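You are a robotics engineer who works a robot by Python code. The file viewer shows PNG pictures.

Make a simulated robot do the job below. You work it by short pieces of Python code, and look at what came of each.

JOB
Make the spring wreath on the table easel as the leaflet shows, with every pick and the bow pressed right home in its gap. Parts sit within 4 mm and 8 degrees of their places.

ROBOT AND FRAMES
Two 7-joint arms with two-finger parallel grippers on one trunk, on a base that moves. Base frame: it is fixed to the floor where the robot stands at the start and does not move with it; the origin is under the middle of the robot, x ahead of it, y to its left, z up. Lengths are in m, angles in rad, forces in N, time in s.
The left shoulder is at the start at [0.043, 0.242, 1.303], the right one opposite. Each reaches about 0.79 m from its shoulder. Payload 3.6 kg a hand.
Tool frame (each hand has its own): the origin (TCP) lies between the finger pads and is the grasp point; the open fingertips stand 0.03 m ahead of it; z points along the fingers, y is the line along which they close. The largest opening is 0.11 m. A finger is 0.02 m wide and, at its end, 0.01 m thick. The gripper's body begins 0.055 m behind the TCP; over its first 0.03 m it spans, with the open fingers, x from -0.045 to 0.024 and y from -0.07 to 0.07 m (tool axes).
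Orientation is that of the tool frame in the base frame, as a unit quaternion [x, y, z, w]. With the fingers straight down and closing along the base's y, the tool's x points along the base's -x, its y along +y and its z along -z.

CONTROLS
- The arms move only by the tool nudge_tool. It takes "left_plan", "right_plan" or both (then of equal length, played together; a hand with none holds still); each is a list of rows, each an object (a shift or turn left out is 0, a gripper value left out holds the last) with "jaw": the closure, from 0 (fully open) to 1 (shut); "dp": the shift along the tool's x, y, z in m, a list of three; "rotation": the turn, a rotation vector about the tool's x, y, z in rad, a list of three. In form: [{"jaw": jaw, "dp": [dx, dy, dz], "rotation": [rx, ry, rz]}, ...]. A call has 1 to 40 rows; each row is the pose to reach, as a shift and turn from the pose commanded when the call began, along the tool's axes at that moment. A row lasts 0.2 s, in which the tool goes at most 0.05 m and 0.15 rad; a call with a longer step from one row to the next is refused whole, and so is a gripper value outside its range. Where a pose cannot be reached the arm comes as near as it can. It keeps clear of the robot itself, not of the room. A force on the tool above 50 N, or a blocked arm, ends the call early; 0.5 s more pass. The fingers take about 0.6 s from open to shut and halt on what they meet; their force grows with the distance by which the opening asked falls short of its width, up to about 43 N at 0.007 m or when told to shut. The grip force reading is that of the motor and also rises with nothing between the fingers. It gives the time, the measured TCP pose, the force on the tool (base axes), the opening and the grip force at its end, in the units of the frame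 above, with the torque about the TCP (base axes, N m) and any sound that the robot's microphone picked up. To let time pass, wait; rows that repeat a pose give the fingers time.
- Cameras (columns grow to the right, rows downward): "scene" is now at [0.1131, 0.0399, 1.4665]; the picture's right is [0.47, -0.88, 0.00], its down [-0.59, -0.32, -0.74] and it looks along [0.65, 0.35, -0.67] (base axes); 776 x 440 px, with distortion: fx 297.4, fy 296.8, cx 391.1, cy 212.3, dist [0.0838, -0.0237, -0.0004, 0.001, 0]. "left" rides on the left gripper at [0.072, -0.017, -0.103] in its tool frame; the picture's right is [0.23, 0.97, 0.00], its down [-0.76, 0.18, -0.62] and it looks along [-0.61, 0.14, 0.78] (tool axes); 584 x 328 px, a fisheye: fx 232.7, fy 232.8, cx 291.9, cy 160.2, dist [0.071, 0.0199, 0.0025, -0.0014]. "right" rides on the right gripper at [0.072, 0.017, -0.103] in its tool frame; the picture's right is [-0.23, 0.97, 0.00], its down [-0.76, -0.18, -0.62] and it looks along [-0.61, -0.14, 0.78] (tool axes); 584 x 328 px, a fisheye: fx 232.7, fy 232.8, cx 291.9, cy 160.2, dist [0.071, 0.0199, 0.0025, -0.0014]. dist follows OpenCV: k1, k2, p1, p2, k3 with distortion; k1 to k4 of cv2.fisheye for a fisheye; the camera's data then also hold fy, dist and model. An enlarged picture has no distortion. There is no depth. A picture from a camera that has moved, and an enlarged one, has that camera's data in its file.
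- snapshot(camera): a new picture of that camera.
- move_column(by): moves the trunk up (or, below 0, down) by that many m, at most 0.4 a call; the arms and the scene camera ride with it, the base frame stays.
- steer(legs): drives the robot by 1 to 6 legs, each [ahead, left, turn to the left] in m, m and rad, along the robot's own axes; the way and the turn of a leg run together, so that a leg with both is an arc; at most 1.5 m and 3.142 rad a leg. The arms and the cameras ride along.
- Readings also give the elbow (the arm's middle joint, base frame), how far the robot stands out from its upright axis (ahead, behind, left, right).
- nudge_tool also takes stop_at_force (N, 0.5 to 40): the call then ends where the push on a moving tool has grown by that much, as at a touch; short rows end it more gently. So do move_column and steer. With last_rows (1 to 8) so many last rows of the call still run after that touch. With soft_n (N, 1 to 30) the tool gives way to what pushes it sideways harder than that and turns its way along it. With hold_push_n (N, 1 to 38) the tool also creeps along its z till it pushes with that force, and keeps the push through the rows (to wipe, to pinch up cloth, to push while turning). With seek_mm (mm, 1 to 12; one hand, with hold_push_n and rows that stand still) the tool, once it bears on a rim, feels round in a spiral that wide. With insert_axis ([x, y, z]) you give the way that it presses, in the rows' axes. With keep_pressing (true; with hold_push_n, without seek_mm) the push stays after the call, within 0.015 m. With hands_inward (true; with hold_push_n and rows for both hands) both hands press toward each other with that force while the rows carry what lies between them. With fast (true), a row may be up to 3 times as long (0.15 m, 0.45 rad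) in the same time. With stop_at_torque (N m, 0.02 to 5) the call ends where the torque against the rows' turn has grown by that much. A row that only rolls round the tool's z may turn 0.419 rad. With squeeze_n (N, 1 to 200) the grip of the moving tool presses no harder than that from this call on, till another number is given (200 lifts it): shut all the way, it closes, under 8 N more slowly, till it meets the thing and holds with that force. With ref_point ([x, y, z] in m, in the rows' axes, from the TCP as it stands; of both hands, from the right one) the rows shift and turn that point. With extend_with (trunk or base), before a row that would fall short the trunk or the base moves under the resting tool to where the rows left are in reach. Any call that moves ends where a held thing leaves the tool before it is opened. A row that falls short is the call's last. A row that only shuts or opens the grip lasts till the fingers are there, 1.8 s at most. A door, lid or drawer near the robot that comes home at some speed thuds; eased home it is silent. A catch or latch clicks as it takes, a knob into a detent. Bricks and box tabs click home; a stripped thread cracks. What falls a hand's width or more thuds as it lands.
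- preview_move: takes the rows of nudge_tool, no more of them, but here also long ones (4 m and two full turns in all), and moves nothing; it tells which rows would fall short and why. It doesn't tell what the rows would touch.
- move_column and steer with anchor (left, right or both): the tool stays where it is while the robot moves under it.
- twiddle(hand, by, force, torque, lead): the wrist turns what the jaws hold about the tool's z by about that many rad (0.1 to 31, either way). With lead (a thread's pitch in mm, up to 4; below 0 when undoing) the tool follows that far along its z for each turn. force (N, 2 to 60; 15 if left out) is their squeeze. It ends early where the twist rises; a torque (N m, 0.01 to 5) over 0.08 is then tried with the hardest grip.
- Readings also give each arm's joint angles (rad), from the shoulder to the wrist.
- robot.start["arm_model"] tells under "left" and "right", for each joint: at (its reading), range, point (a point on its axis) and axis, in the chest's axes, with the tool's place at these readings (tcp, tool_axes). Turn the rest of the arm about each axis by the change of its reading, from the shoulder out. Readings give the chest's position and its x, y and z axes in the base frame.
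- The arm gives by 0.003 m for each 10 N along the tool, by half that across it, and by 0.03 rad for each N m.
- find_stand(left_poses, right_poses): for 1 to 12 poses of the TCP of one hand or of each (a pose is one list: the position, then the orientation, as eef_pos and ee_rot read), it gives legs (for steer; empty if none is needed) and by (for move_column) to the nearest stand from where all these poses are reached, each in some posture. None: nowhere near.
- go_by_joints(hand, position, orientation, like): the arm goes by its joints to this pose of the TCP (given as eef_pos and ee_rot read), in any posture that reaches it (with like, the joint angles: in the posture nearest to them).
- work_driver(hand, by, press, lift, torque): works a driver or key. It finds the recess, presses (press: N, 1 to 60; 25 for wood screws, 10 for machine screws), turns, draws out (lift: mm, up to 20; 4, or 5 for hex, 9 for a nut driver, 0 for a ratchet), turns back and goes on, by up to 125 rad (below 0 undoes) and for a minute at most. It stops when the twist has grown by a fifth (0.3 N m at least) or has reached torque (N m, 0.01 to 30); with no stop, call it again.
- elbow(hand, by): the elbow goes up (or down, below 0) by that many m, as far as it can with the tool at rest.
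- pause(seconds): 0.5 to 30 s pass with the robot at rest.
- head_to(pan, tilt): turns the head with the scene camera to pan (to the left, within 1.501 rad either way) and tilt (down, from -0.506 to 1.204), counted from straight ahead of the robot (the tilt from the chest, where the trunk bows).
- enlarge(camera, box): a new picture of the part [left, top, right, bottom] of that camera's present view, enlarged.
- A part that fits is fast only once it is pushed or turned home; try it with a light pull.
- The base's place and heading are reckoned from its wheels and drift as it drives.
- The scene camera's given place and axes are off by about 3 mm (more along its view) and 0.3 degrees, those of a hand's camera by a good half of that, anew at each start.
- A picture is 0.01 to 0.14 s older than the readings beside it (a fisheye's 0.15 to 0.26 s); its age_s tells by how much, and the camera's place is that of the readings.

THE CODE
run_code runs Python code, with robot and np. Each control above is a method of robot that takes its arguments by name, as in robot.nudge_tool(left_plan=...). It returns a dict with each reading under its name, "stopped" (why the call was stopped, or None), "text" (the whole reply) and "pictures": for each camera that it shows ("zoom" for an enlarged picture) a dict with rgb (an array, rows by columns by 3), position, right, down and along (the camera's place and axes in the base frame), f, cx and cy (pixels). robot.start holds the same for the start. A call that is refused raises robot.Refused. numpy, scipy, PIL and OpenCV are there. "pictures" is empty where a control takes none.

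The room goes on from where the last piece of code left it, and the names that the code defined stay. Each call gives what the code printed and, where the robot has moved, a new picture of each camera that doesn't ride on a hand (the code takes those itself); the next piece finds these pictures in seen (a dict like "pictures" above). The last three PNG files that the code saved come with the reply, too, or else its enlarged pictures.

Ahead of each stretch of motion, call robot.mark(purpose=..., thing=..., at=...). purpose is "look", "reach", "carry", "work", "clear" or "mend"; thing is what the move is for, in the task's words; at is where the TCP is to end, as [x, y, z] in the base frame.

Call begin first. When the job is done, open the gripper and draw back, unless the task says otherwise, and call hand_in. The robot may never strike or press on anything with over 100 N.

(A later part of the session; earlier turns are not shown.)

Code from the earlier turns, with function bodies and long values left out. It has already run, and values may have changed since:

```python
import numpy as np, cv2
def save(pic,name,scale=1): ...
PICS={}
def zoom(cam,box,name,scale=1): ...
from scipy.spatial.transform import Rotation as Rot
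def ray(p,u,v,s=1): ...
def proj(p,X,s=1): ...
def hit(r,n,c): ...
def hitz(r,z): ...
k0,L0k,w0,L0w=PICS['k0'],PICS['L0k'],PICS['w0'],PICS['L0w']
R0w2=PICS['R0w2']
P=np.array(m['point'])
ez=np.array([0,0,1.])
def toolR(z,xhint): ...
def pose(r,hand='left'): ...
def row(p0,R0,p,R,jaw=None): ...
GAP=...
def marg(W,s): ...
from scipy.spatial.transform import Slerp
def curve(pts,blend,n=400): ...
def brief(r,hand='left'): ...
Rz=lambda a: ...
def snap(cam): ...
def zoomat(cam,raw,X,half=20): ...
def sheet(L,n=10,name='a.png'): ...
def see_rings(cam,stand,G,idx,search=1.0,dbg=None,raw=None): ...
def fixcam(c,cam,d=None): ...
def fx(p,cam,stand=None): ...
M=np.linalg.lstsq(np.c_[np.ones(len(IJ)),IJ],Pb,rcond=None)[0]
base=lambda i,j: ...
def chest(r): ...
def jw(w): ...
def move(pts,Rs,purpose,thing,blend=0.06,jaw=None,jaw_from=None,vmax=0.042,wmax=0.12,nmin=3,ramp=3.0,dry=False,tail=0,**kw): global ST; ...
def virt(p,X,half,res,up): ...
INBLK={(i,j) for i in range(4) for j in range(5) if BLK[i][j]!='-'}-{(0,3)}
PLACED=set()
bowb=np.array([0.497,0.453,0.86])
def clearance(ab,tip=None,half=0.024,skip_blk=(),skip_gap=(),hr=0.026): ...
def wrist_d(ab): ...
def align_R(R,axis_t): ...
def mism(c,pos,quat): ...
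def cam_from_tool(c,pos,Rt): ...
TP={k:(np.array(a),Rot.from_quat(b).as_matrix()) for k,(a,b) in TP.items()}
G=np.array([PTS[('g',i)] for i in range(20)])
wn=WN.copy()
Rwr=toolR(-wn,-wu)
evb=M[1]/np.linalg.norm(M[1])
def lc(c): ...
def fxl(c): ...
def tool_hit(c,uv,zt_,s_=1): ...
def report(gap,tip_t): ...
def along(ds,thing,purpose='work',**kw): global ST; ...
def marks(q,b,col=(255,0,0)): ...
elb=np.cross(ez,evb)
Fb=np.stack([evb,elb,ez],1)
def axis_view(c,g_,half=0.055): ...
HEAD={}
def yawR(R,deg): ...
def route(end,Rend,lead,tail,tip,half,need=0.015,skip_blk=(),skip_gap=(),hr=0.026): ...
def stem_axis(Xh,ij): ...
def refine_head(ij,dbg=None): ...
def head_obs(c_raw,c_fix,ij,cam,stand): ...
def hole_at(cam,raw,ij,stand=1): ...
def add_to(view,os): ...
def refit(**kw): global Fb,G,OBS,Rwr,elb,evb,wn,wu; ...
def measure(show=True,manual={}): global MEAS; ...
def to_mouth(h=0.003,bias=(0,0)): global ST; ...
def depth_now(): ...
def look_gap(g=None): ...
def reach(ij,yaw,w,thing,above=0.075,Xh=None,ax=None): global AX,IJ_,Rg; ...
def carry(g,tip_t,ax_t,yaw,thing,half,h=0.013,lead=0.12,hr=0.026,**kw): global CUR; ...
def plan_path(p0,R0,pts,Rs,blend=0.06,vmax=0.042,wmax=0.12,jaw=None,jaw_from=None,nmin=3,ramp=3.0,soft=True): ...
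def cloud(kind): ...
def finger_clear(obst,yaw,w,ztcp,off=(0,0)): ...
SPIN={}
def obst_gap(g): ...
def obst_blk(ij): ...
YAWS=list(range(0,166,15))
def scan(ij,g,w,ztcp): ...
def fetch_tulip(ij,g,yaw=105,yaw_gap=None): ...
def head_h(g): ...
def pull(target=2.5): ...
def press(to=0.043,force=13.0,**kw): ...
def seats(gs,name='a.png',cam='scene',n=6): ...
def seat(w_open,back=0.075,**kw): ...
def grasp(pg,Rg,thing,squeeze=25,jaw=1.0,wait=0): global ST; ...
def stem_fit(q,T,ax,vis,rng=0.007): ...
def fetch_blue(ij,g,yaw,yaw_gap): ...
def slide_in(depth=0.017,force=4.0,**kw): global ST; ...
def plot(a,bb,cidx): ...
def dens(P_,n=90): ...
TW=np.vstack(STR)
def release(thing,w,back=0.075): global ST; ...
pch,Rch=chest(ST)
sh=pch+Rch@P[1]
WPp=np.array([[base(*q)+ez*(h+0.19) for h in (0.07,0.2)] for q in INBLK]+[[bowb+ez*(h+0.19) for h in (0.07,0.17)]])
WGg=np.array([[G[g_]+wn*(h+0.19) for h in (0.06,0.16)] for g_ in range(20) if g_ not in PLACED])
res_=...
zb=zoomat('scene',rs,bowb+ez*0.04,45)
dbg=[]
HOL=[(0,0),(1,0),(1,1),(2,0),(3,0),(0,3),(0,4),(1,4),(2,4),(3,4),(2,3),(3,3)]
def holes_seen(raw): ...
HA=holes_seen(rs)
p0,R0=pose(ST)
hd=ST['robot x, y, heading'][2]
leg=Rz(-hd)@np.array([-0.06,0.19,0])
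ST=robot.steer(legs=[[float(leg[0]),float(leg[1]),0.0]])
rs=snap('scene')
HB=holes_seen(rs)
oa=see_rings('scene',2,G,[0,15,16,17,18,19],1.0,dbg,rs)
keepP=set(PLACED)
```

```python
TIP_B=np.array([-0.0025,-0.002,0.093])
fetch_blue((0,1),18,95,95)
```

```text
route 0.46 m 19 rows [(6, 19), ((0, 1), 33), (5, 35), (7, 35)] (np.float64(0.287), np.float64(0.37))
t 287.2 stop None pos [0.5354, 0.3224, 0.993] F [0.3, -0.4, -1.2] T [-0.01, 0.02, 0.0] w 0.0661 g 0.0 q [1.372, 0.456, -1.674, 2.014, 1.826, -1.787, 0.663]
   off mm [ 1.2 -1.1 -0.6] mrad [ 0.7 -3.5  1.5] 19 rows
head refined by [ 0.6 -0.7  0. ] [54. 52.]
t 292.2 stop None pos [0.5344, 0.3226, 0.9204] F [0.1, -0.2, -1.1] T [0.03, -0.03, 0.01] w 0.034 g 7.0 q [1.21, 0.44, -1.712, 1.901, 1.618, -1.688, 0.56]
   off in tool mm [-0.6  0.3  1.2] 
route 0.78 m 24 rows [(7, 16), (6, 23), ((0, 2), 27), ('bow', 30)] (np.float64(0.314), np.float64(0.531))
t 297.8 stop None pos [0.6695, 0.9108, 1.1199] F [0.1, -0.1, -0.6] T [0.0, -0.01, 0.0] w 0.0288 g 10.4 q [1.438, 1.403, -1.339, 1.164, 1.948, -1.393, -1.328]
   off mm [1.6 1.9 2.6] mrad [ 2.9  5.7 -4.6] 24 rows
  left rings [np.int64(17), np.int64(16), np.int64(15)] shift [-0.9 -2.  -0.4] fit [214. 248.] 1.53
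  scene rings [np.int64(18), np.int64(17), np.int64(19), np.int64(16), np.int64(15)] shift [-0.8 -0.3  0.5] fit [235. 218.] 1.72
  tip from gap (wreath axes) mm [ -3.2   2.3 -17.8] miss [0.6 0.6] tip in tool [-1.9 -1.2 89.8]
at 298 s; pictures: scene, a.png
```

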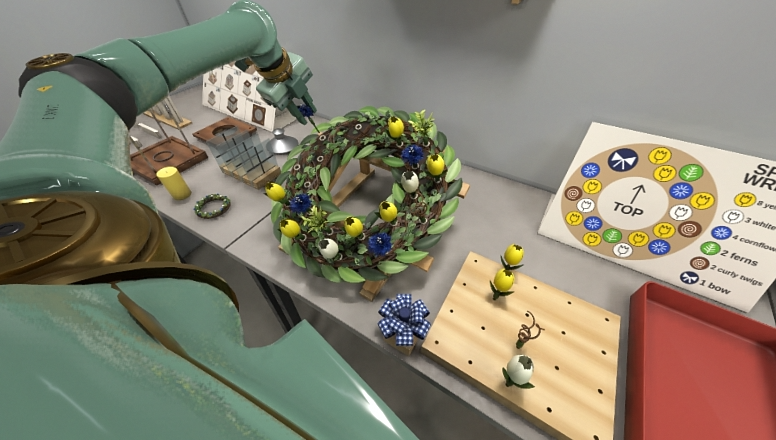

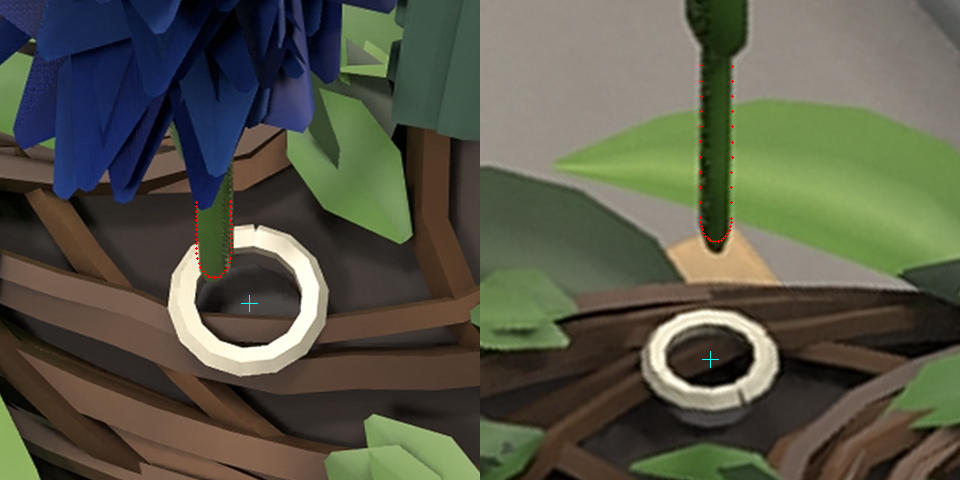

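```python
measure(show=False,manual={'scene':(236,228)})
ok=seat(0.062,back=0.085,squeeze_n=18)
if ok: fetch_tulip((3,1),0,105,112)
```

```text
left rings [np.int64(17), np.int64(16), np.int64(15)] shift [-0.9 -2.  -0.3] fit [214. 248.] 1.53
  scene rings [np.int64(18), np.int64(17), np.int64(19), np.int64(16), np.int64(15)] shift [-0.8 -0.3  0.5] fit [236. 228.] 1.72
  tip from gap (wreath axes) mm [ -3.3   1.8 -16.5] miss [0.7 0.7] tip in tool [-2.4 -1.1 91.1]
t 299.9 stop None | tip xy [2. 0.] depth 15.9 F(wreath axes) [ 0.6  0.4 -2.8] T [ 0.04  0.1  -0.02] w 0.0288 g 11.1 []
t 302.5 stop stopped in row 10 (left hand): the force on the tool changed by as much as was asked; the commanded pose now lies on the row's line, as far along as the tool got | tip xy [ 0.2 -1.3] depth 35.3 F(wreath axes) [ 1.2 -0.7 -5.3] T [ 0.03  0.13 -0.  ] w 0.0265 g 16.3 [('heard', 'snap')]
t 305.2 stop None pos [0.6531, 0.9074, 1.1474] F [0.1, 0.3, 0.7] T [0.0, 0.0, -0.02] w 0.0624 g 0.1 q [1.539, 1.464, -1.377, 1.246, 1.972, -1.478, -1.267]
route 0.66 m 21 rows [(4, 15), (18, 24), (3, 35), ((3, 1), 35)] (np.float64(0.449), np.float64(0.554))
t 309.7 stop None pos [0.7589, 0.3587, 0.9991] F [-0.1, 0.3, -0.5] T [0.02, 0.04, 0.0] w 0.0502 g 0.0 q [1.419, 0.232, -1.545, 1.0, 1.937, -1.74, -0.339]
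   off mm [ 0.5 -1.6 -0.6] mrad [ 2.2 -3.2  3.5] 21 rows
head refined by [ 2.7 -2.1  0. ] [35. 39.]
t 311.6 stop None pos [0.7614, 0.3591, 0.935] F [0.4, -0.9, 0.9] T [-0.04, -0.03, -0.01] w 0.0379 g 19.9 q [1.306, 0.145, -1.531, 0.798, 1.827, -1.614, -0.506]
   off in tool mm [ 0.   0.6 -0.3] 
route 0.63 m 20 rows [(2, 16), (1, 30), ('wreath', 32), ((2, 1), 44)] (np.float64(0.527), np.float64(0.569))
t 316.0 stop None pos [0.786, 0.7537, 1.1734] F [-1.5, -0.7, -0.4] T [0.02, 0.0, 0.03] w 0.0376 g 24.8 q [1.557, 1.026, -1.251, 1.175, 1.799, -1.646, -1.145]
   off mm [-4.7  1.6  0. ] mrad [ 0.6 -0.6  7.7] 20 rows
  left rings [np.int64(0), np.int64(15)] shift [-1.2 -1.4  0.5] fit [267. 236.] 1.72
  scene rings [np.int64(19), np.int64(17), np.int64(15), np.int64(16)] shift [-0.9 -0.6  0.7] fit [221. 200.] 0.71
  tip from gap (wreath axes) mm [  7.1   4.1 -23.3] miss [0.5 0.5] tip in tool [ 0.2 -6.9 97.3]
at 316 s; pictures: scene, b.png, a.png
```

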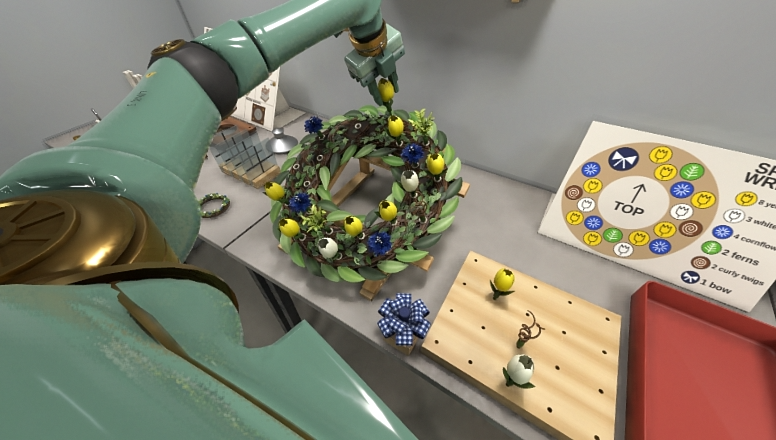

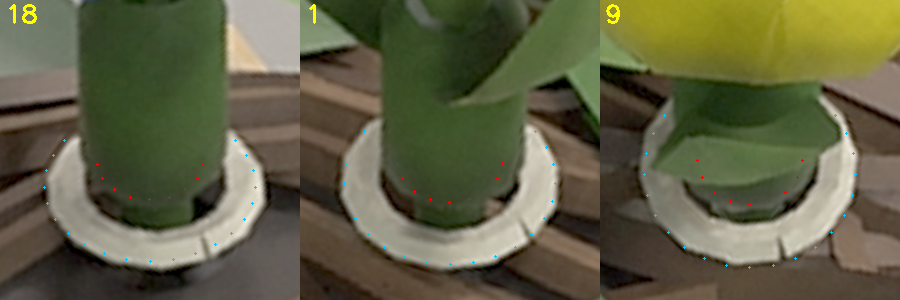

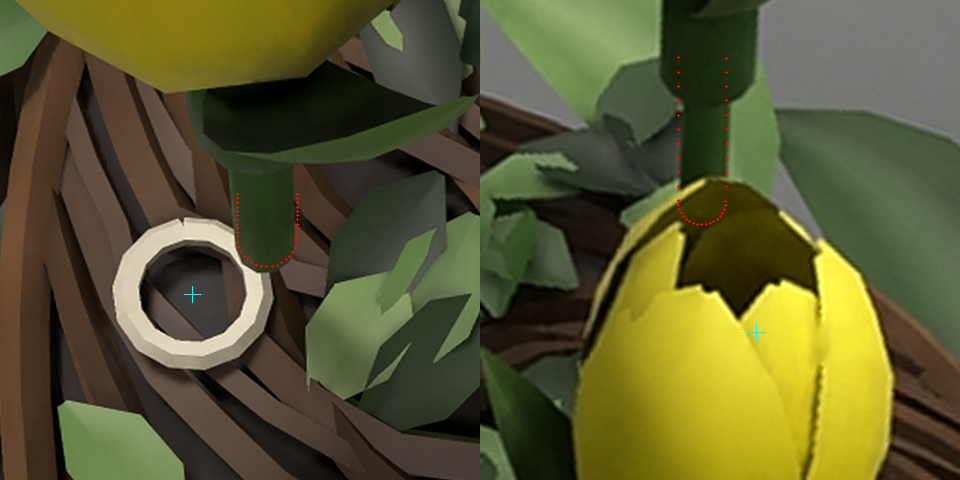

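```python
measure(show=False,manual={'left':(265,241),'scene':(226,247)})
def to_mouth(h=0.004,k=0.9):
    global ST
    g=CUR['g'];CUR['tip']=MEAS['tip'];p0,R0=pose(ST);h0_=-MEAS['rel'][2]
    lat=((G[g]+wn*h0_)-(p0+R0@CUR['tip']))*k
    rows=[row(p0,R0,p0+lat*a-wn*(h0_-h)*b,R0) for a,b in((0.6,0.1),(1,0.4),(1,0.75),(1,0.95),(1,1))]
    robot.mark(purpose='carry',thing=CUR['thing'],at=(G[g]+wn*h-R0@CUR['tip']).tolist());ST=robot.nudge_tool(left_plan=rows);report(G[g],CUR['tip'])
to_mouth();measure()
```

```text
left rings [np.int64(0), np.int64(15)] shift [-1.2 -1.4  0.5] fit [265. 241.] 1.72
  scene rings [np.int64(19), np.int64(17), np.int64(15), np.int64(16)] shift [-0.9 -0.6  0.7] fit [226. 247.] 0.7
  tip from gap (wreath axes) mm [  7.4   2.3 -16.5] miss [0.2 0.2] tip in tool [ -1.7  -6.5 104.1]
t 317.3 stop None | tip xy [ 0.6 -0.5] depth -4.1 F(wreath axes) [0.2 0.7 0.2] T [0.03 0.01 0.02] w 0.0376 g 25.1 []
  left rings [np.int64(15)] shift [-1.5 -0.8  0.7] fit [229. 231.] 1.59
  scene rings [np.int64(19), np.int64(17), np.int64(15), np.int64(16)] shift [-0.8 -0.5  0.7] fit [237. 183.] 0.52
  tip from gap (wreath axes) mm [  0.3   0.7 -13.2] miss [0.3 0.3] tip in tool [-0.4 -6.6 94.9]
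at 317 s; pictures: scene, a.png
```

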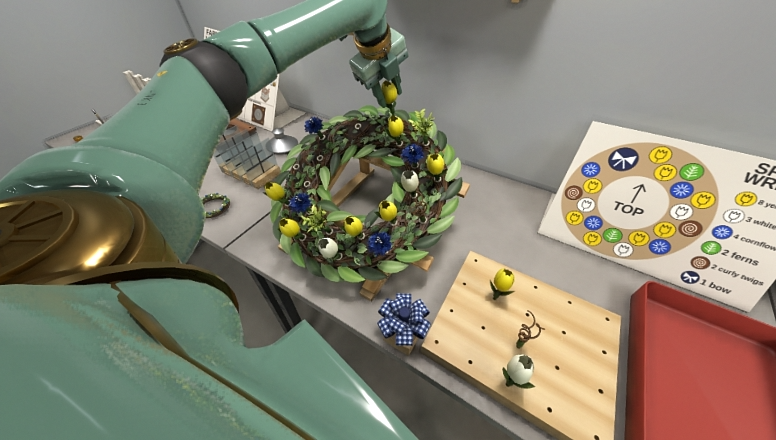

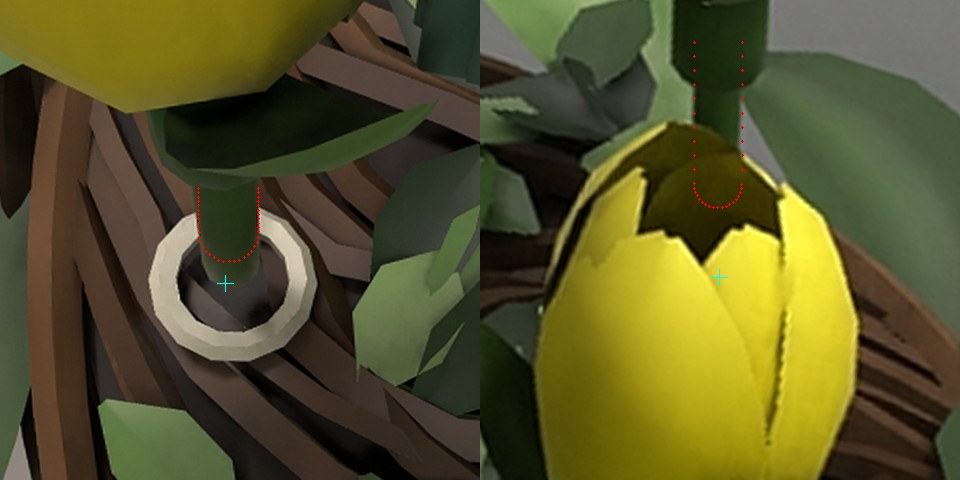

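```python
p,R=pose(ST);MEAS=dict(tip=R.T@(G[0]+wn*0.005-p),rel=np.array([0,0,-0.005]));print(MEAS['tip'])
ok=seat(0.047)
AX_W=np.array([0.01,-0.163,0.987]);AX_W/=np.linalg.norm(AX_W);TIP_W=np.array([-0.0025,-0.0165,0.110])
if ok:
    b=base(1,2);axp=ez+Fb@[0.005,0.02,0];axp/=np.linalg.norm(axp)
    R_=yawR(toolR(-ez,-evb),4);a=R_@AX_W;v=np.cross(a,-axp);Rg=Rot.from_rotvec(v/np.linalg.norm(v)*np.arcsin(np.linalg.norm(v))).as_matrix()@R_
    pg=b-axp*0.027-Rg@TIP_W;print((Fb.T@(pg-b)*1e3).round(1),finger_clear(obst_blk((1,2)),4,0.06,0.083))
    rt=route(pg+ez*0.075,Rg,0,0.04,None,0.03)
    if rt:
        move(rt[0],rt[1],'reach','curly twig',blend=rt[2],jaw=jw(0.058))
        rl=snap('left');zf=zoomat('left',rl,b+ez*0.06,70);c=fxl(zf);im=np.ascontiguousarray(zf['rgb'].astype(np.uint8))
        for pt in TW[::4]: cv2.circle(im,tuple(int(round(a)) for a in proj(c,b+Fb@pt/1e3)),1,(255,0,0),-1)
        cv2.drawMarker(im,tuple(int(round(a)) for a in proj(c,b)),(0,255,255),0,10);sheet([cv2.resize(im,None,fx=1.5,fy=1.5,interpolation=cv2.INTER_CUBIC)],1)
```

```text
[-0.001  -0.0062  0.1031]
t 319.4 stop stopped in row 6 (left hand): the force on the tool changed by as much as was asked; the commanded pose now lies on the row's line, as far along as the tool got | tip xy [-0.3  0.2] depth 14.9 F(wreath axes) [ 0.3 -0.  -1.6] T [-0.01  0.03  0.03] w 0.0376 g 25.0 []
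t 321.9 stop stopped in row 10 (left hand): the force on the tool changed by as much as was asked; the commanded pose now lies on the row's line, as far along as the tool got | tip xy [-1.  -0.1] depth 30.4 F(wreath axes) [ 0.9  0.3 -5.5] T [-0.01  0.04  0.02] w 0.0376 g 24.1 [('heard', 'snap')]
t 324.1 stop None pos [0.7842, 0.7472, 1.1998] F [0.8, 0.5, -0.8] T [0.0, 0.01, 0.03] w 0.0466 g 0.1 q [1.611, 1.023, -1.253, 1.19, 1.834, -1.716, -1.101]
[-3.3  0.3 84.2] 0.04543737780209073
route 0.57 m 22 rows [(1, 17), (0, 20), (2, 26), (3, 27)] (np.float64(0.419), np.float64(0.503))
t 328.8 stop None pos [0.6107, 0.2722, 1.0145] F [-1.7, -0.4, 0.4] T [-0.01, 0.02, -0.02] w 0.0574 g 0.0 q [1.667, 0.131, -1.916, 1.569, 2.082, -1.641, 2.032]
   off mm [-2.7  3.2 -0.5] mrad [-1.3 -0.4  1. ] 22 rows
at 329 s; pictures: scene, b.png, a.png
```

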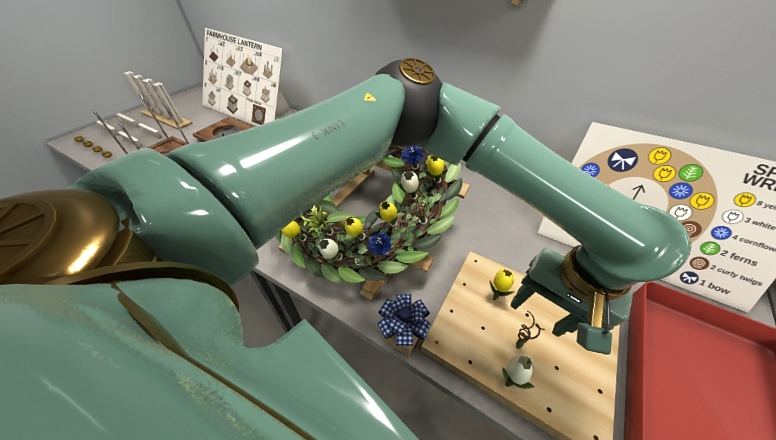

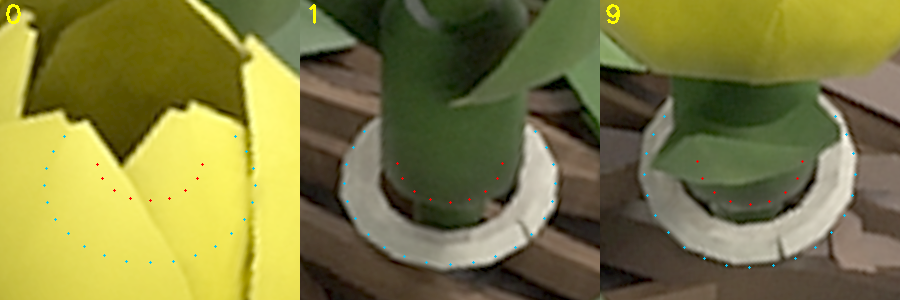

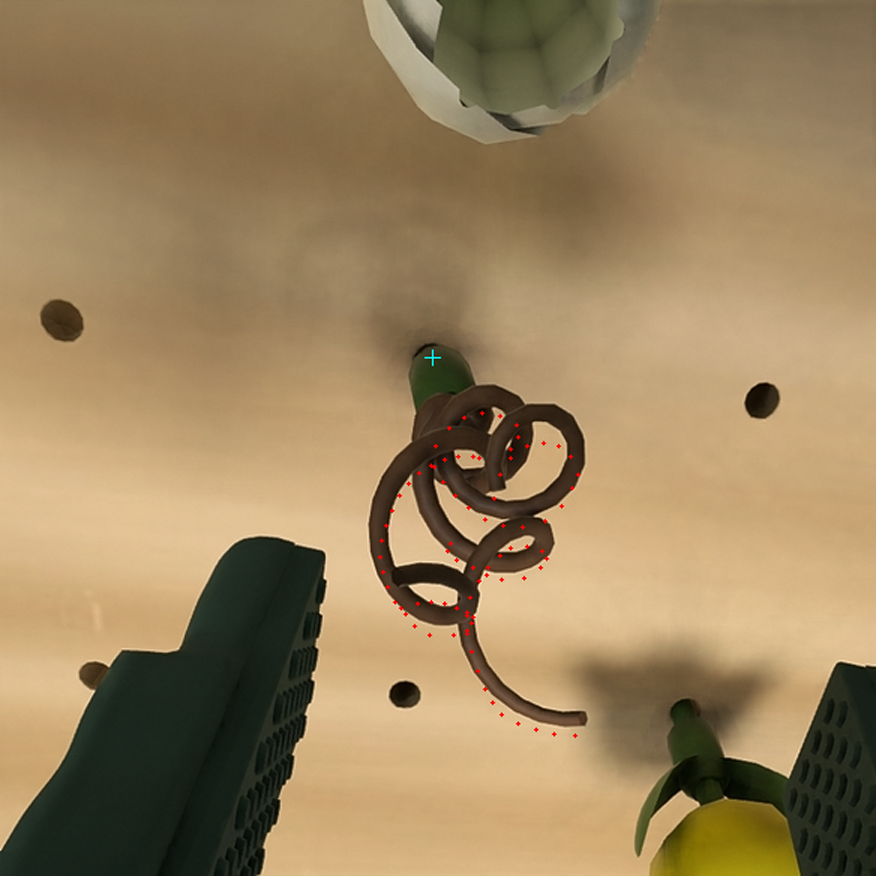

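```python
pg2=pg-evb*0.001;p0,R0=pose(ST)
rows,_=plan_path(p0,R0,[pg2+ez*0.04,pg2],[Rg,Rg],blend=0.02,vmax=0.03,soft=False);rows.append(dict(rows[-1],jaw=1.0))
robot.mark(purpose='reach',thing='curly twig',at=pg2.tolist());ST=robot.nudge_tool(left_plan=rows,squeeze_n=22);brief(ST);p,R=pose(ST);print((Rg.T@(p-pg2)*1e3).round(1));INBLK.discard((1,2))
zf=zoom('left',[215,20,385,190],'c',1)
```

```text
t 332.2 stop None pos [0.6139, 0.2687, 0.9384] F [-0.1, -0.3, -0.2] T [0.04, 0.0, -0.04] w 0.0195 g 19.7 q [1.503, 0.08, -1.963, 1.428, 1.927, -1.55, 1.963]
[-1.5 -0.5  1.5]
c 2.99 times; it has an f, cx and cy of its own (584, 584, 3) 696.9 261.8 487.5
at 332 s; pictures: scene, c.png
```

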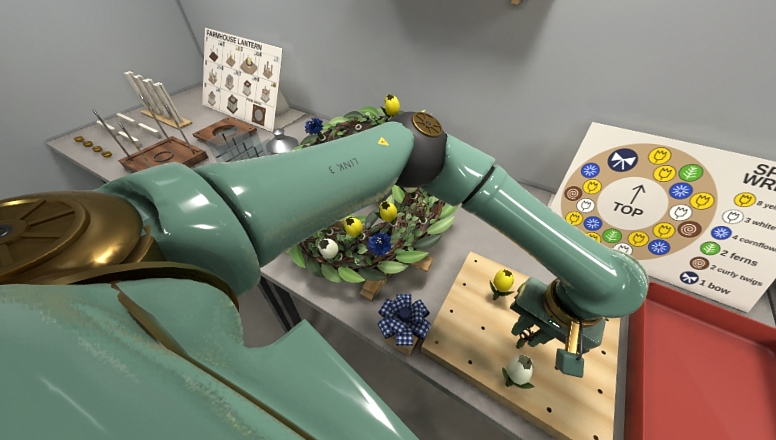

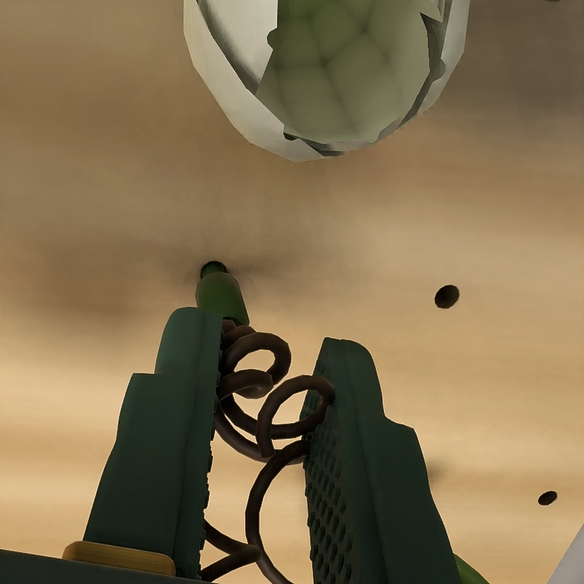

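```python
def route(end,Rend,lead,tail,tip,half,need=0.015,skip_blk=(),skip_gap=(),hr=0.026,out=None,inn=None):
    p0,R0=pose(ST);sl=Slerp([0,1],Rot.from_matrix([R0,Rend]));cand=[];out=-R0[:,2] if out is None else out;inn=-Rend[:,2] if inn is None else inn
    for ld in ([lead,lead+0.03,lead+0.06] if lead else [0,0.04]):
      for tl in (tail,tail+0.035,tail+0.07,tail+0.10):
        a=p0+out*ld;b=end+inn*tl
        for dx in (0,0.04,0.08,0.12):
          for dz in (0,0.03,0.06,0.1,0.14):
            m=(a+b)/2+evb*dx+ez*dz
            pts=([a] if ld else [])+[m,b,end];Rs=([R0] if ld else [])+[sl(0.5).as_matrix(),Rend,Rend];bl=([min(0.06,ld-0.035)] if ld and lead else [0.06] if ld else [])+[0.3,min(0.08,tl-tail+0.03)]
            C,_=curve([p0]+pts,bl,50);cand.append((np.linalg.norm(np.diff(C,axis=0),axis=1).sum(),pts,Rs,bl))
    cand.sort(key=lambda c:c[0])
    for L,pts,Rs,bl in cand:
        rows,ab=plan_path(p0,R0,pts,Rs,bl);wd=wrist_d(ab[1:-2])
        if len(rows)>40 or wd[0]<min(0.275,wrist_d(ab[-1:])[0]-0.005,wrist_d([(p0+out*lead,R0)])[0]-0.005) or wd[1]>max(0.575,wrist_d(ab[-1:])[0],wrist_d(ab[:1])[0]): continue
        fr=[k for k,x in enumerate(ab) if np.linalg.norm(np.cross(x[0]-p0,out))>0.003 and np.linalg.norm(np.cross(x[0]-end,inn))>0.003];seg=ab[max(0,fr[0]-1):fr[-1]+2]
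        cl=clearance(seg,tip,half,skip_blk,skip_gap,hr)
        if cl[0][1]<need*1e3: continue
        if 'every row is in reach' in robot.preview_move(left_plan=rows)['text']: print('route',round(L,2),'m',len(rows),'rows',cl,wd);return pts,Rs,bl
def carry(g,tip_t,ax_t,yaw,thing,half,h=0.013,lead=0.12,hr=0.026,need=0.015,out=None,**kw):
    global CUR
    Ri=align_R(yawR(Rwr,yaw),ax_t);end=G[g]+wn*h-Ri@tip_t
    rt=route(end,Ri,lead,0.045,tip_t[2],half,need=need,hr=hr,out=out,inn=wn)
    if rt is None: print('no route');return
    CUR=dict(g=g,tip=tip_t,ax=ax_t/np.linalg.norm(ax_t),thing=thing)
    return move(rt[0],rt[1],'carry',thing,blend=rt[2],ramp=3.5,**kw)
SPIN[16]=6
if carry(16,np.array([-0.0015,-0.0165,0.109]),AX_W,10,'curly twig',0.012,h=0.016,lead=0.12,need=0.026,out=ez,squeeze_n=25): measure()
```

```text
route 0.85 m 25 rows [(6, 32), ('wreath', 38), ((0, 2), 42), (7, 44)] (np.float64(0.322), np.float64(0.479))
t 337.4 stop None pos [0.5605, 0.9032, 1.0906] F [0.5, -0.8, -0.1] T [0.03, 0.01, -0.05] w 0.0191 g 25.2 q [2.253, 1.848, -2.133, 1.71, 1.613, -1.412, 0.384]
   off mm [ 2.1  0.5 -0.4] mrad [-2.1 -0.4 -2.5] 25 rows
  left rings [np.int64(16), np.int64(15), np.int64(17)] shift [-2.8  0.8  0.8] fit [262. 216.] 1.75
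  scene rings [np.int64(16), np.int64(15), np.int64(17), np.int64(19)] shift [-1.1 -0.7  0.8] fit [245. 238.] 1.77
  tip from gap (wreath axes) mm [ -3.3  -0.4 -15. ] miss [0.5 0.5] tip in tool [ -3.  -16.3 108.7]
at 337 s; pictures: scene, a.png
```

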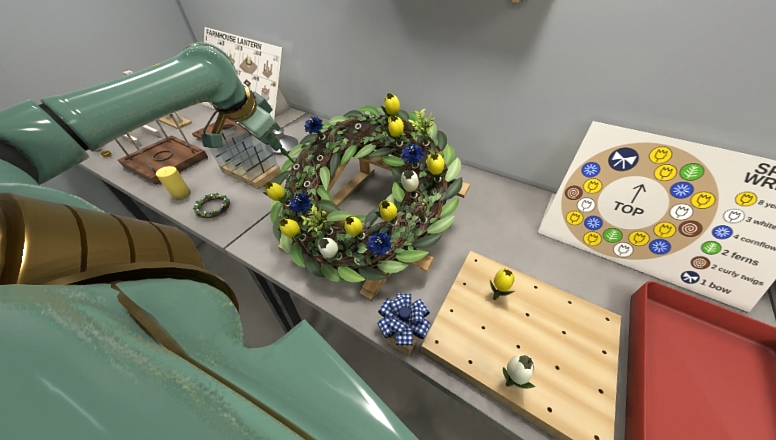

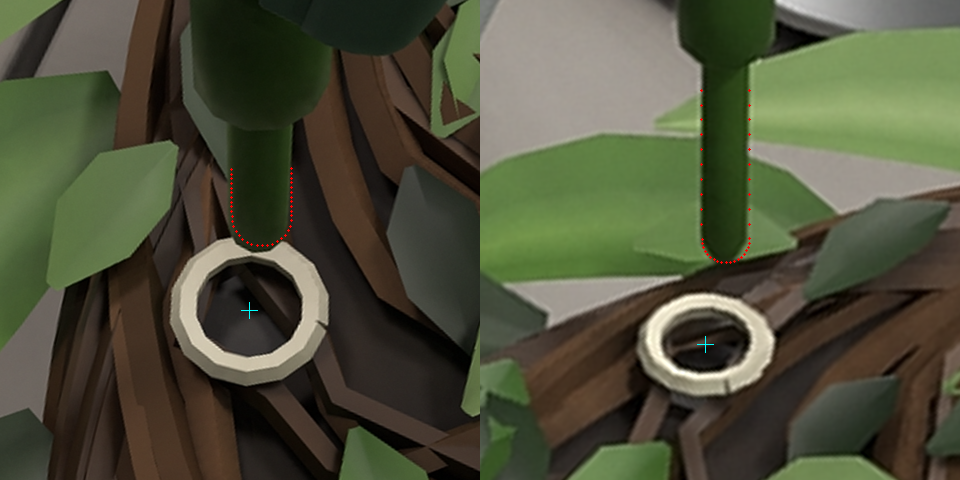

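```python
measure(show=False,manual={'left':(261,221)})
def seat(w_open,back=0.075,ref=(),**kw):
    if not slide_in(): print('met the rim');look_gap();return False
    press(**kw);snapped=ST.get('heard');F=float(np.array(ST['left_ft_force'])@wn)
    if not snapped or depth_now()<0.030 or (ST['stopped'] is None and F<11): print('no snap or no stop');look_gap();return False
    release(CUR['thing'],w_open,back);PLACED.add(CUR['g']);seats([CUR['g']]+list(ref),'b.png');return True
ok=seat(0.048,back=0.09,ref=(18,14,13))
print([(g_,head_h(g_)) for g_ in (0,1)]);scan((2,1),17,0.047,0.079)
if ok: fetch_tulip((2,1),17,105,112)
```

```text
left rings [np.int64(16), np.int64(15), np.int64(17)] shift [-2.7  0.8  0.8] fit [261. 221.] 1.75
  scene rings [np.int64(16), np.int64(15), np.int64(17), np.int64(19)] shift [-1.1 -0.7  0.8] fit [246. 239.] 1.77
  tip from gap (wreath axes) mm [ -2.9  -0.5 -15. ] miss [0.2 0.2] tip in tool [ -2.6 -16.5 108.8]
t 339.2 stop None | tip xy [ 0.  -0.4] depth 15.8 F(wreath axes) [-1.   1.7 -1.8] T [-0.23 -0.21 -0.02] w 0.0191 g 24.8 []
t 342.1 stop stopped in row 10 (left hand): the force on the tool changed by as much as was asked; the commanded pose now lies on the row's line, as far along as the tool got | tip xy [-0.7  1.8] depth 37.3 F(wreath axes) [ 2.5  2.3 -9.4] T [-0.07  0.02  0.01] w 0.0191 g 24.4 [('heard', 'snap')]
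t 343.9 stop None pos [0.5426, 0.9019, 1.1223] F [-0.5, 0.2, -0.7] T [-0.01, 0.0, -0.02] w 0.048 g 0.1 q [2.101, 1.88, -1.92, 1.772, 1.679, -1.491, 0.405]
[(0, (np.float64(61.2), array([36., 49.]))), (1, (np.float64(75.0), array([39., 62.])))]
yaw   [0, 15, 30, 45, 60, 75, 90, 105, 120, 135, 150, 165]
block (2, 1) [116, 109, 103, 100, 101, 101, 101, 105, 107, 107, 106, 109]
gap   17 [8, 12, 6, 3, 5, 3, 6, 9, 7, 8, 7, 8]
route 0.63 m 22 rows [(5, 21), (6, 26), (16, 35), ((2, 1), 35)] (np.float64(0.347), np.float64(0.491))
t 348.4 stop None pos [0.6872, 0.3476, 1.0009] F [-0.9, 0.6, 0.7] T [-0.01, 0.02, 0.01] w 0.0501 g 0.1 q [1.571, 0.356, -1.815, 1.424, 2.025, -1.562, -0.115]
   off mm [ 2.  -0.5  1.2] mrad [-1.1  5.4  3.5] 22 rows
head refined by [ 2.7 -1.4  0. ] [35. 39.]
t 351.3 stop None pos [0.6875, 0.3471, 0.9367] F [-0.4, -0.9, -0.1] T [-0.07, -0.09, 0.0] w 0.0378 g 24.5 q [1.438, 0.312, -1.84, 1.316, 1.883, -1.44, -0.194]
   off in tool mm [-0.4  0.4 -2. ] 
route 0.75 m 23 rows [(5, 18), (6, 25), (16, 27), (18, 30)] (np.float64(0.396), np.float64(0.498))
t 356.1 stop None pos [0.6175, 0.8658, 1.1036] F [-0.8, 0.0, 0.6] T [0.01, 0.02, 0.01] w 0.0378 g 25.3 q [1.751, 1.618, -1.74, 1.569, 1.866, -1.292, -1.442]
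   off mm [ 1.6  1.2 -1.7] mrad [4.1 6.8 1.6] 23 rows
  left rings [np.int64(15), np.int64(19)] shift [-1.9 -0.3  1.6] fit [268. 246.] 1.68
  scene rings [np.int64(17), np.int64(15), np.int64(19)] shift [-0.7 -0.3  0.6] fit [213. 247.] 1.67
  tip from gap (wreath axes) mm [  3.6   1.8 -10.7] miss [0.2 0.2] tip in tool [ -1.1  -7.2 105.8]
at 356 s; pictures: scene, b.png, a.png
```

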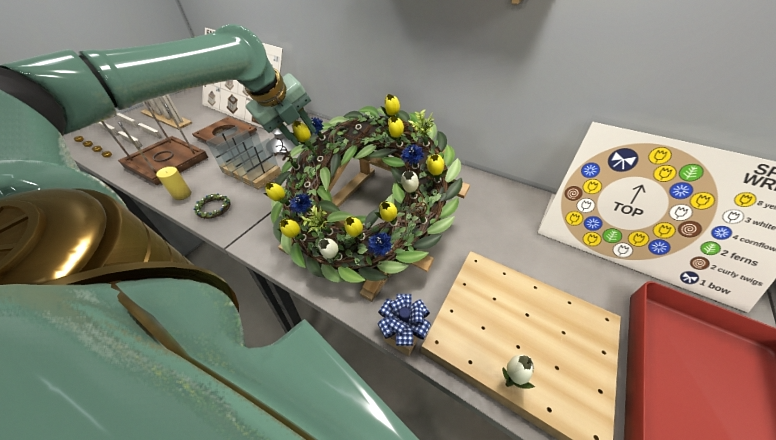

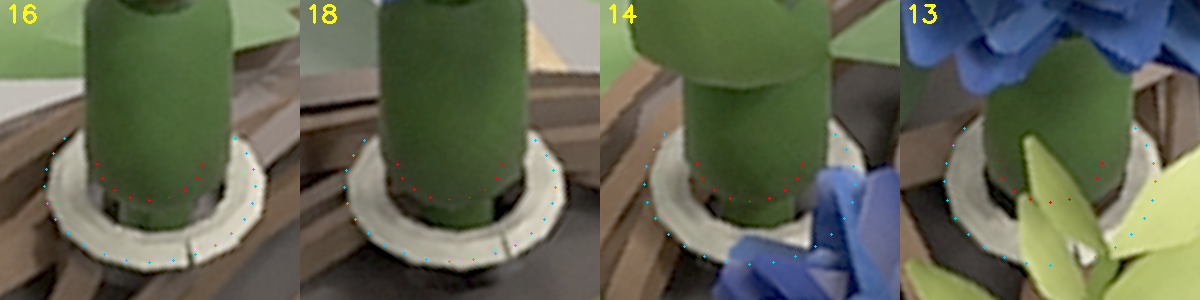

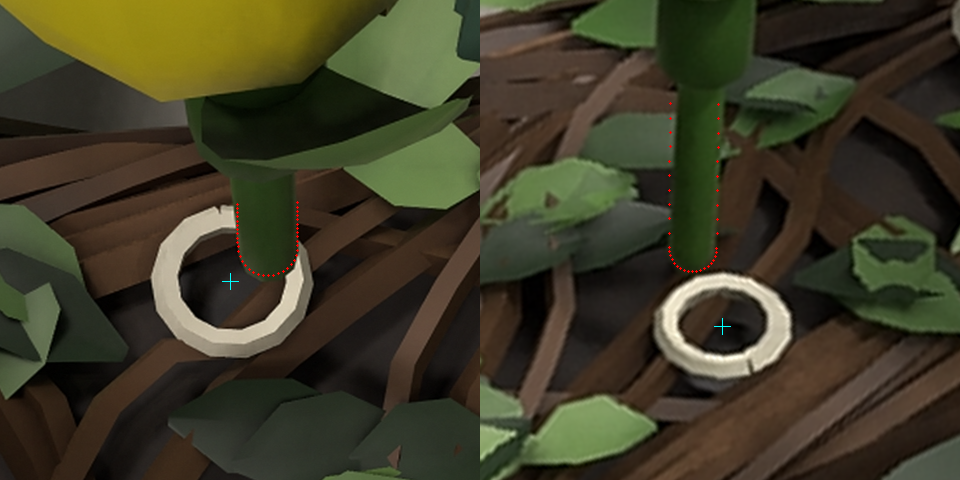

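```python
def slide_in(depth=0.017,force=4.0,**kw):
    global ST
    g=CUR['g'];CUR['tip']=MEAS['tip'];p0,R0=pose(ST);T0=p0+R0@CUR['tip'];h0_=-MEAS['rel'][2];lat=((G[g]+wn*h0_)-T0)*0.85
    Ri=align_R(R0,MEAS['ax']) if 'ax' in MEAS else R0;sl=Slerp([0,1],Rot.from_matrix([R0,Ri]))
    n=max(1,int(np.ceil(np.linalg.norm((T0+lat-Ri@CUR['tip'])-p0)/0.004)));hm=min(h0_,max(0.004,h0_-0.002*n));rows=[]
    for k in range(n): f_=(k+1)/n;Rk=sl(f_).as_matrix();rows.append(row(p0,R0,T0+lat*f_-wn*(h0_-hm)*f_-Rk@CUR['tip'],Rk))
    m=int(np.ceil((hm+depth)/0.005));rows+=[row(p0,R0,T0+lat-wn*(h0_-h)-Ri@CUR['tip'],Ri) for h in np.linspace(hm,-depth,m+1)[1:]]
    robot.mark(purpose='work',thing=CUR['thing'],at=(G[g]-wn*depth-Ri@CUR['tip']).tolist());ST=robot.nudge_tool(left_plan=rows,stop_at_force=force,**kw);report(G[g],CUR['tip'])
    return ST['stopped'] is None or depth_now()>0.012
measure(show=False,manual={'left':(267,250)});MEAS['ax']=np.array([-0.002,-0.04,1.0])
ok=seat(0.046,ref=(16,18))
scan((0,2),15,0.046,0.079)
```

```text
left rings [np.int64(15), np.int64(19)] shift [-1.9 -0.3  1.6] fit [267. 250.] 1.69
  scene rings [np.int64(17), np.int64(15), np.int64(19)] shift [-0.7 -0.3  0.6] fit [213. 247.] 1.68
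  tip from gap (wreath axes) mm [  3.5   2.1 -10.3] miss [0.2 0.2] tip in tool [ -0.8  -7.2 106.2]
t 357.9 stop None | tip xy [ 0.9 -2.1] depth 13.9 F(wreath axes) [-2.3 -0.8 -4.1] T [ 0.08 -0.14 -0.  ] w 0.0375 g 24.7 []
t 360.4 stop stopped in row 10 (left hand): the force on the tool changed by as much as was asked; the commanded pose now lies on the row's line, as far along as the tool got | tip xy [ 0.1 -0.2] depth 33.6 F(wreath axes) [ 0.4  0.  -5.3] T [-0.04  0.03 -0.  ] w 0.0374 g 24.0 [('heard', 'snap')]
t 363.4 stop None pos [0.6062, 0.8632, 1.1264] F [0.6, 0.6, -0.2] T [-0.01, 0.0, 0.03] w 0.0466 g 0.1 q [1.726, 1.679, -1.649, 1.639, 1.883, -1.328, -1.431]
yaw   [0, 15, 30, 45, 60, 75, 90, 105, 120, 135, 150, 165]
block (0, 2) [99, 98, 100, 106, 114, 123, 126, 119, 110, 103, 98, 98]
gap   15 [9, 3, 3, 3, 3, 6, 4, 5, 4, 7, 16, 17]
at 363 s; pictures: scene, b.png
```

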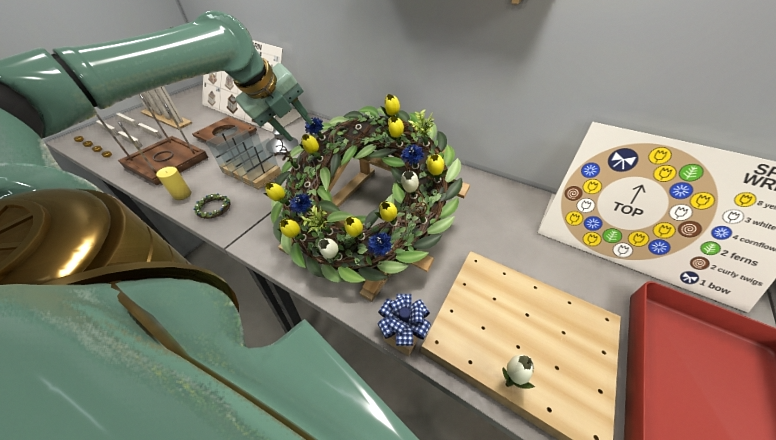

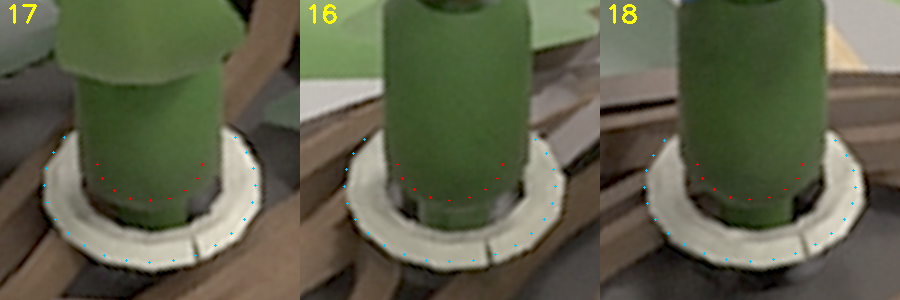

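```python
TIP_T=np.array([0.001,-0.002,0.106]);AX_T=np.array([0.005,0.003,1.0])
fetch_tulip((0,2),15,105,105)
```

```text
route 0.67 m 21 rows [(17, 15), (16, 28), ((0, 2), 36), (18, 38)] (np.float64(0.306), np.float64(0.425))
t 367.9 stop None pos [0.5486, 0.2559, 1.0034] F [-0.1, -0.5, -0.4] T [-0.02, 0.01, -0.01] w 0.0503 g 0.1 q [1.504, 0.225, -1.773, 1.806, 1.916, -1.646, 0.443]
   off mm [-2.2 -1.5  2.6] mrad [-1.8 -1.2 -0.9] 21 rows
head refined by [ 0.8 -2.7  0. ] [38. 38.]
t 371.0 stop None pos [0.5503, 0.2546, 0.9364] F [-0.4, -0.6, 1.0] T [-0.07, -0.07, -0.03] w 0.0356 g 25.3 q [1.361, 0.201, -1.817, 1.693, 1.758, -1.567, 0.365]
   off in tool mm [-0.3  0.6 -0.6] 
route 0.75 m 23 rows [(7, 16), (8, 21), (9, 22), (13, 24)] (np.float64(0.279), np.float64(0.428))
t 375.9 stop None pos [0.5437, 0.8426, 1.0746] F [-0.1, 0.4, 0.4] T [-0.03, 0.01, 0.01] w 0.0354 g 23.3 q [1.885, 1.864, -1.908, 1.864, 1.742, -1.278, -1.251]
   off mm [-3.2  1.3  1.1] mrad [-0.1 -5.6  3.5] 23 rows
  left rings [np.int64(19)] shift [-0.4 -1.  -0.5] fit [258. 233.] 1.72
  scene rings [np.int64(15), np.int64(19)] shift [-1.  -0.6  0.6] fit [224. 273.] 1.65
  tip from gap (wreath axes) mm [  4.2  -0.5 -12.3] miss [0.1 0.1] tip in tool [ -2.   -3.9 108.9]
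at 376 s; pictures: scene, a.png
```

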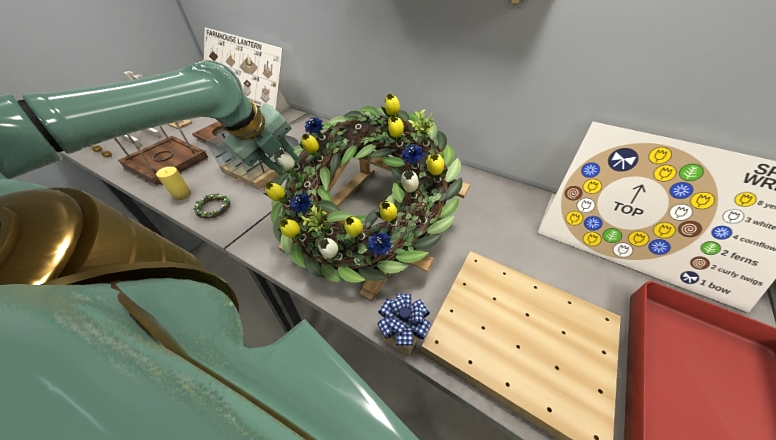

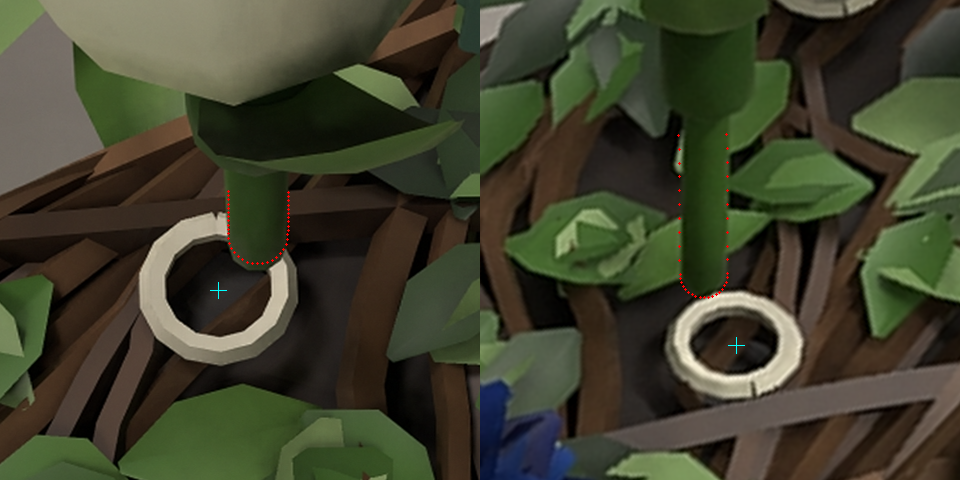

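```python
measure(show=False,manual={'left':(258,239)});MEAS['ax']=np.array([-0.003,-0.01,1.0])
ok=seat(0.044,ref=(17,14))
rs=snap('scene');X=bowb+ez*0.045
QB=[virt(c_,X,0.07,0.00025,ez) for c_ in (fx(PICS['b0'],'scene',0),PICS['bowA'],fx(zoomat('scene',rs,X,50),'scene'),fixcam(cam_from_tool(L0k,*TP[2]),'left'),fx(R0w2,'right',0))]
sheet([q['rgb'] for q in QB],3)
```

```text
left rings [np.int64(19)] shift [-0.4 -1.  -0.5] fit [258. 239.] 1.73
  scene rings [np.int64(15), np.int64(19)] shift [-1.  -0.7  0.6] fit [223. 273.] 1.66
  tip from gap (wreath axes) mm [  4.3  -0.1 -11.8] miss [0.1 0.1] tip in tool [ -1.6  -4.  109.4]
t 377.7 stop None | tip xy [ 1.2 -0.6] depth 16.7 F(wreath axes) [ 0.   0.1 -2.4] T [-0.01 -0.   -0.01] w 0.0349 g 21.4 []
t 380.3 stop stopped in row 9 (left hand): the force on the tool changed by as much as was asked; the commanded pose now lies on the row's line, as far along as the tool got | tip xy [2.1 2.5] depth 35.7 F(wreath axes) [ 1.5  0.3 -6.5] T [-0.06  0.21  0.02] w 0.0341 g 22.3 [('heard', 'snap')]
t 383.0 stop None pos [0.5372, 0.8428, 1.0998] F [0.1, 0.4, 0.1] T [0.01, 0.03, 0.03] w 0.0442 g 0.0 q [1.827, 1.892, -1.784, 1.895, 1.796, -1.351, -1.232]
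at 383 s; pictures: scene, b.png, a.png
```

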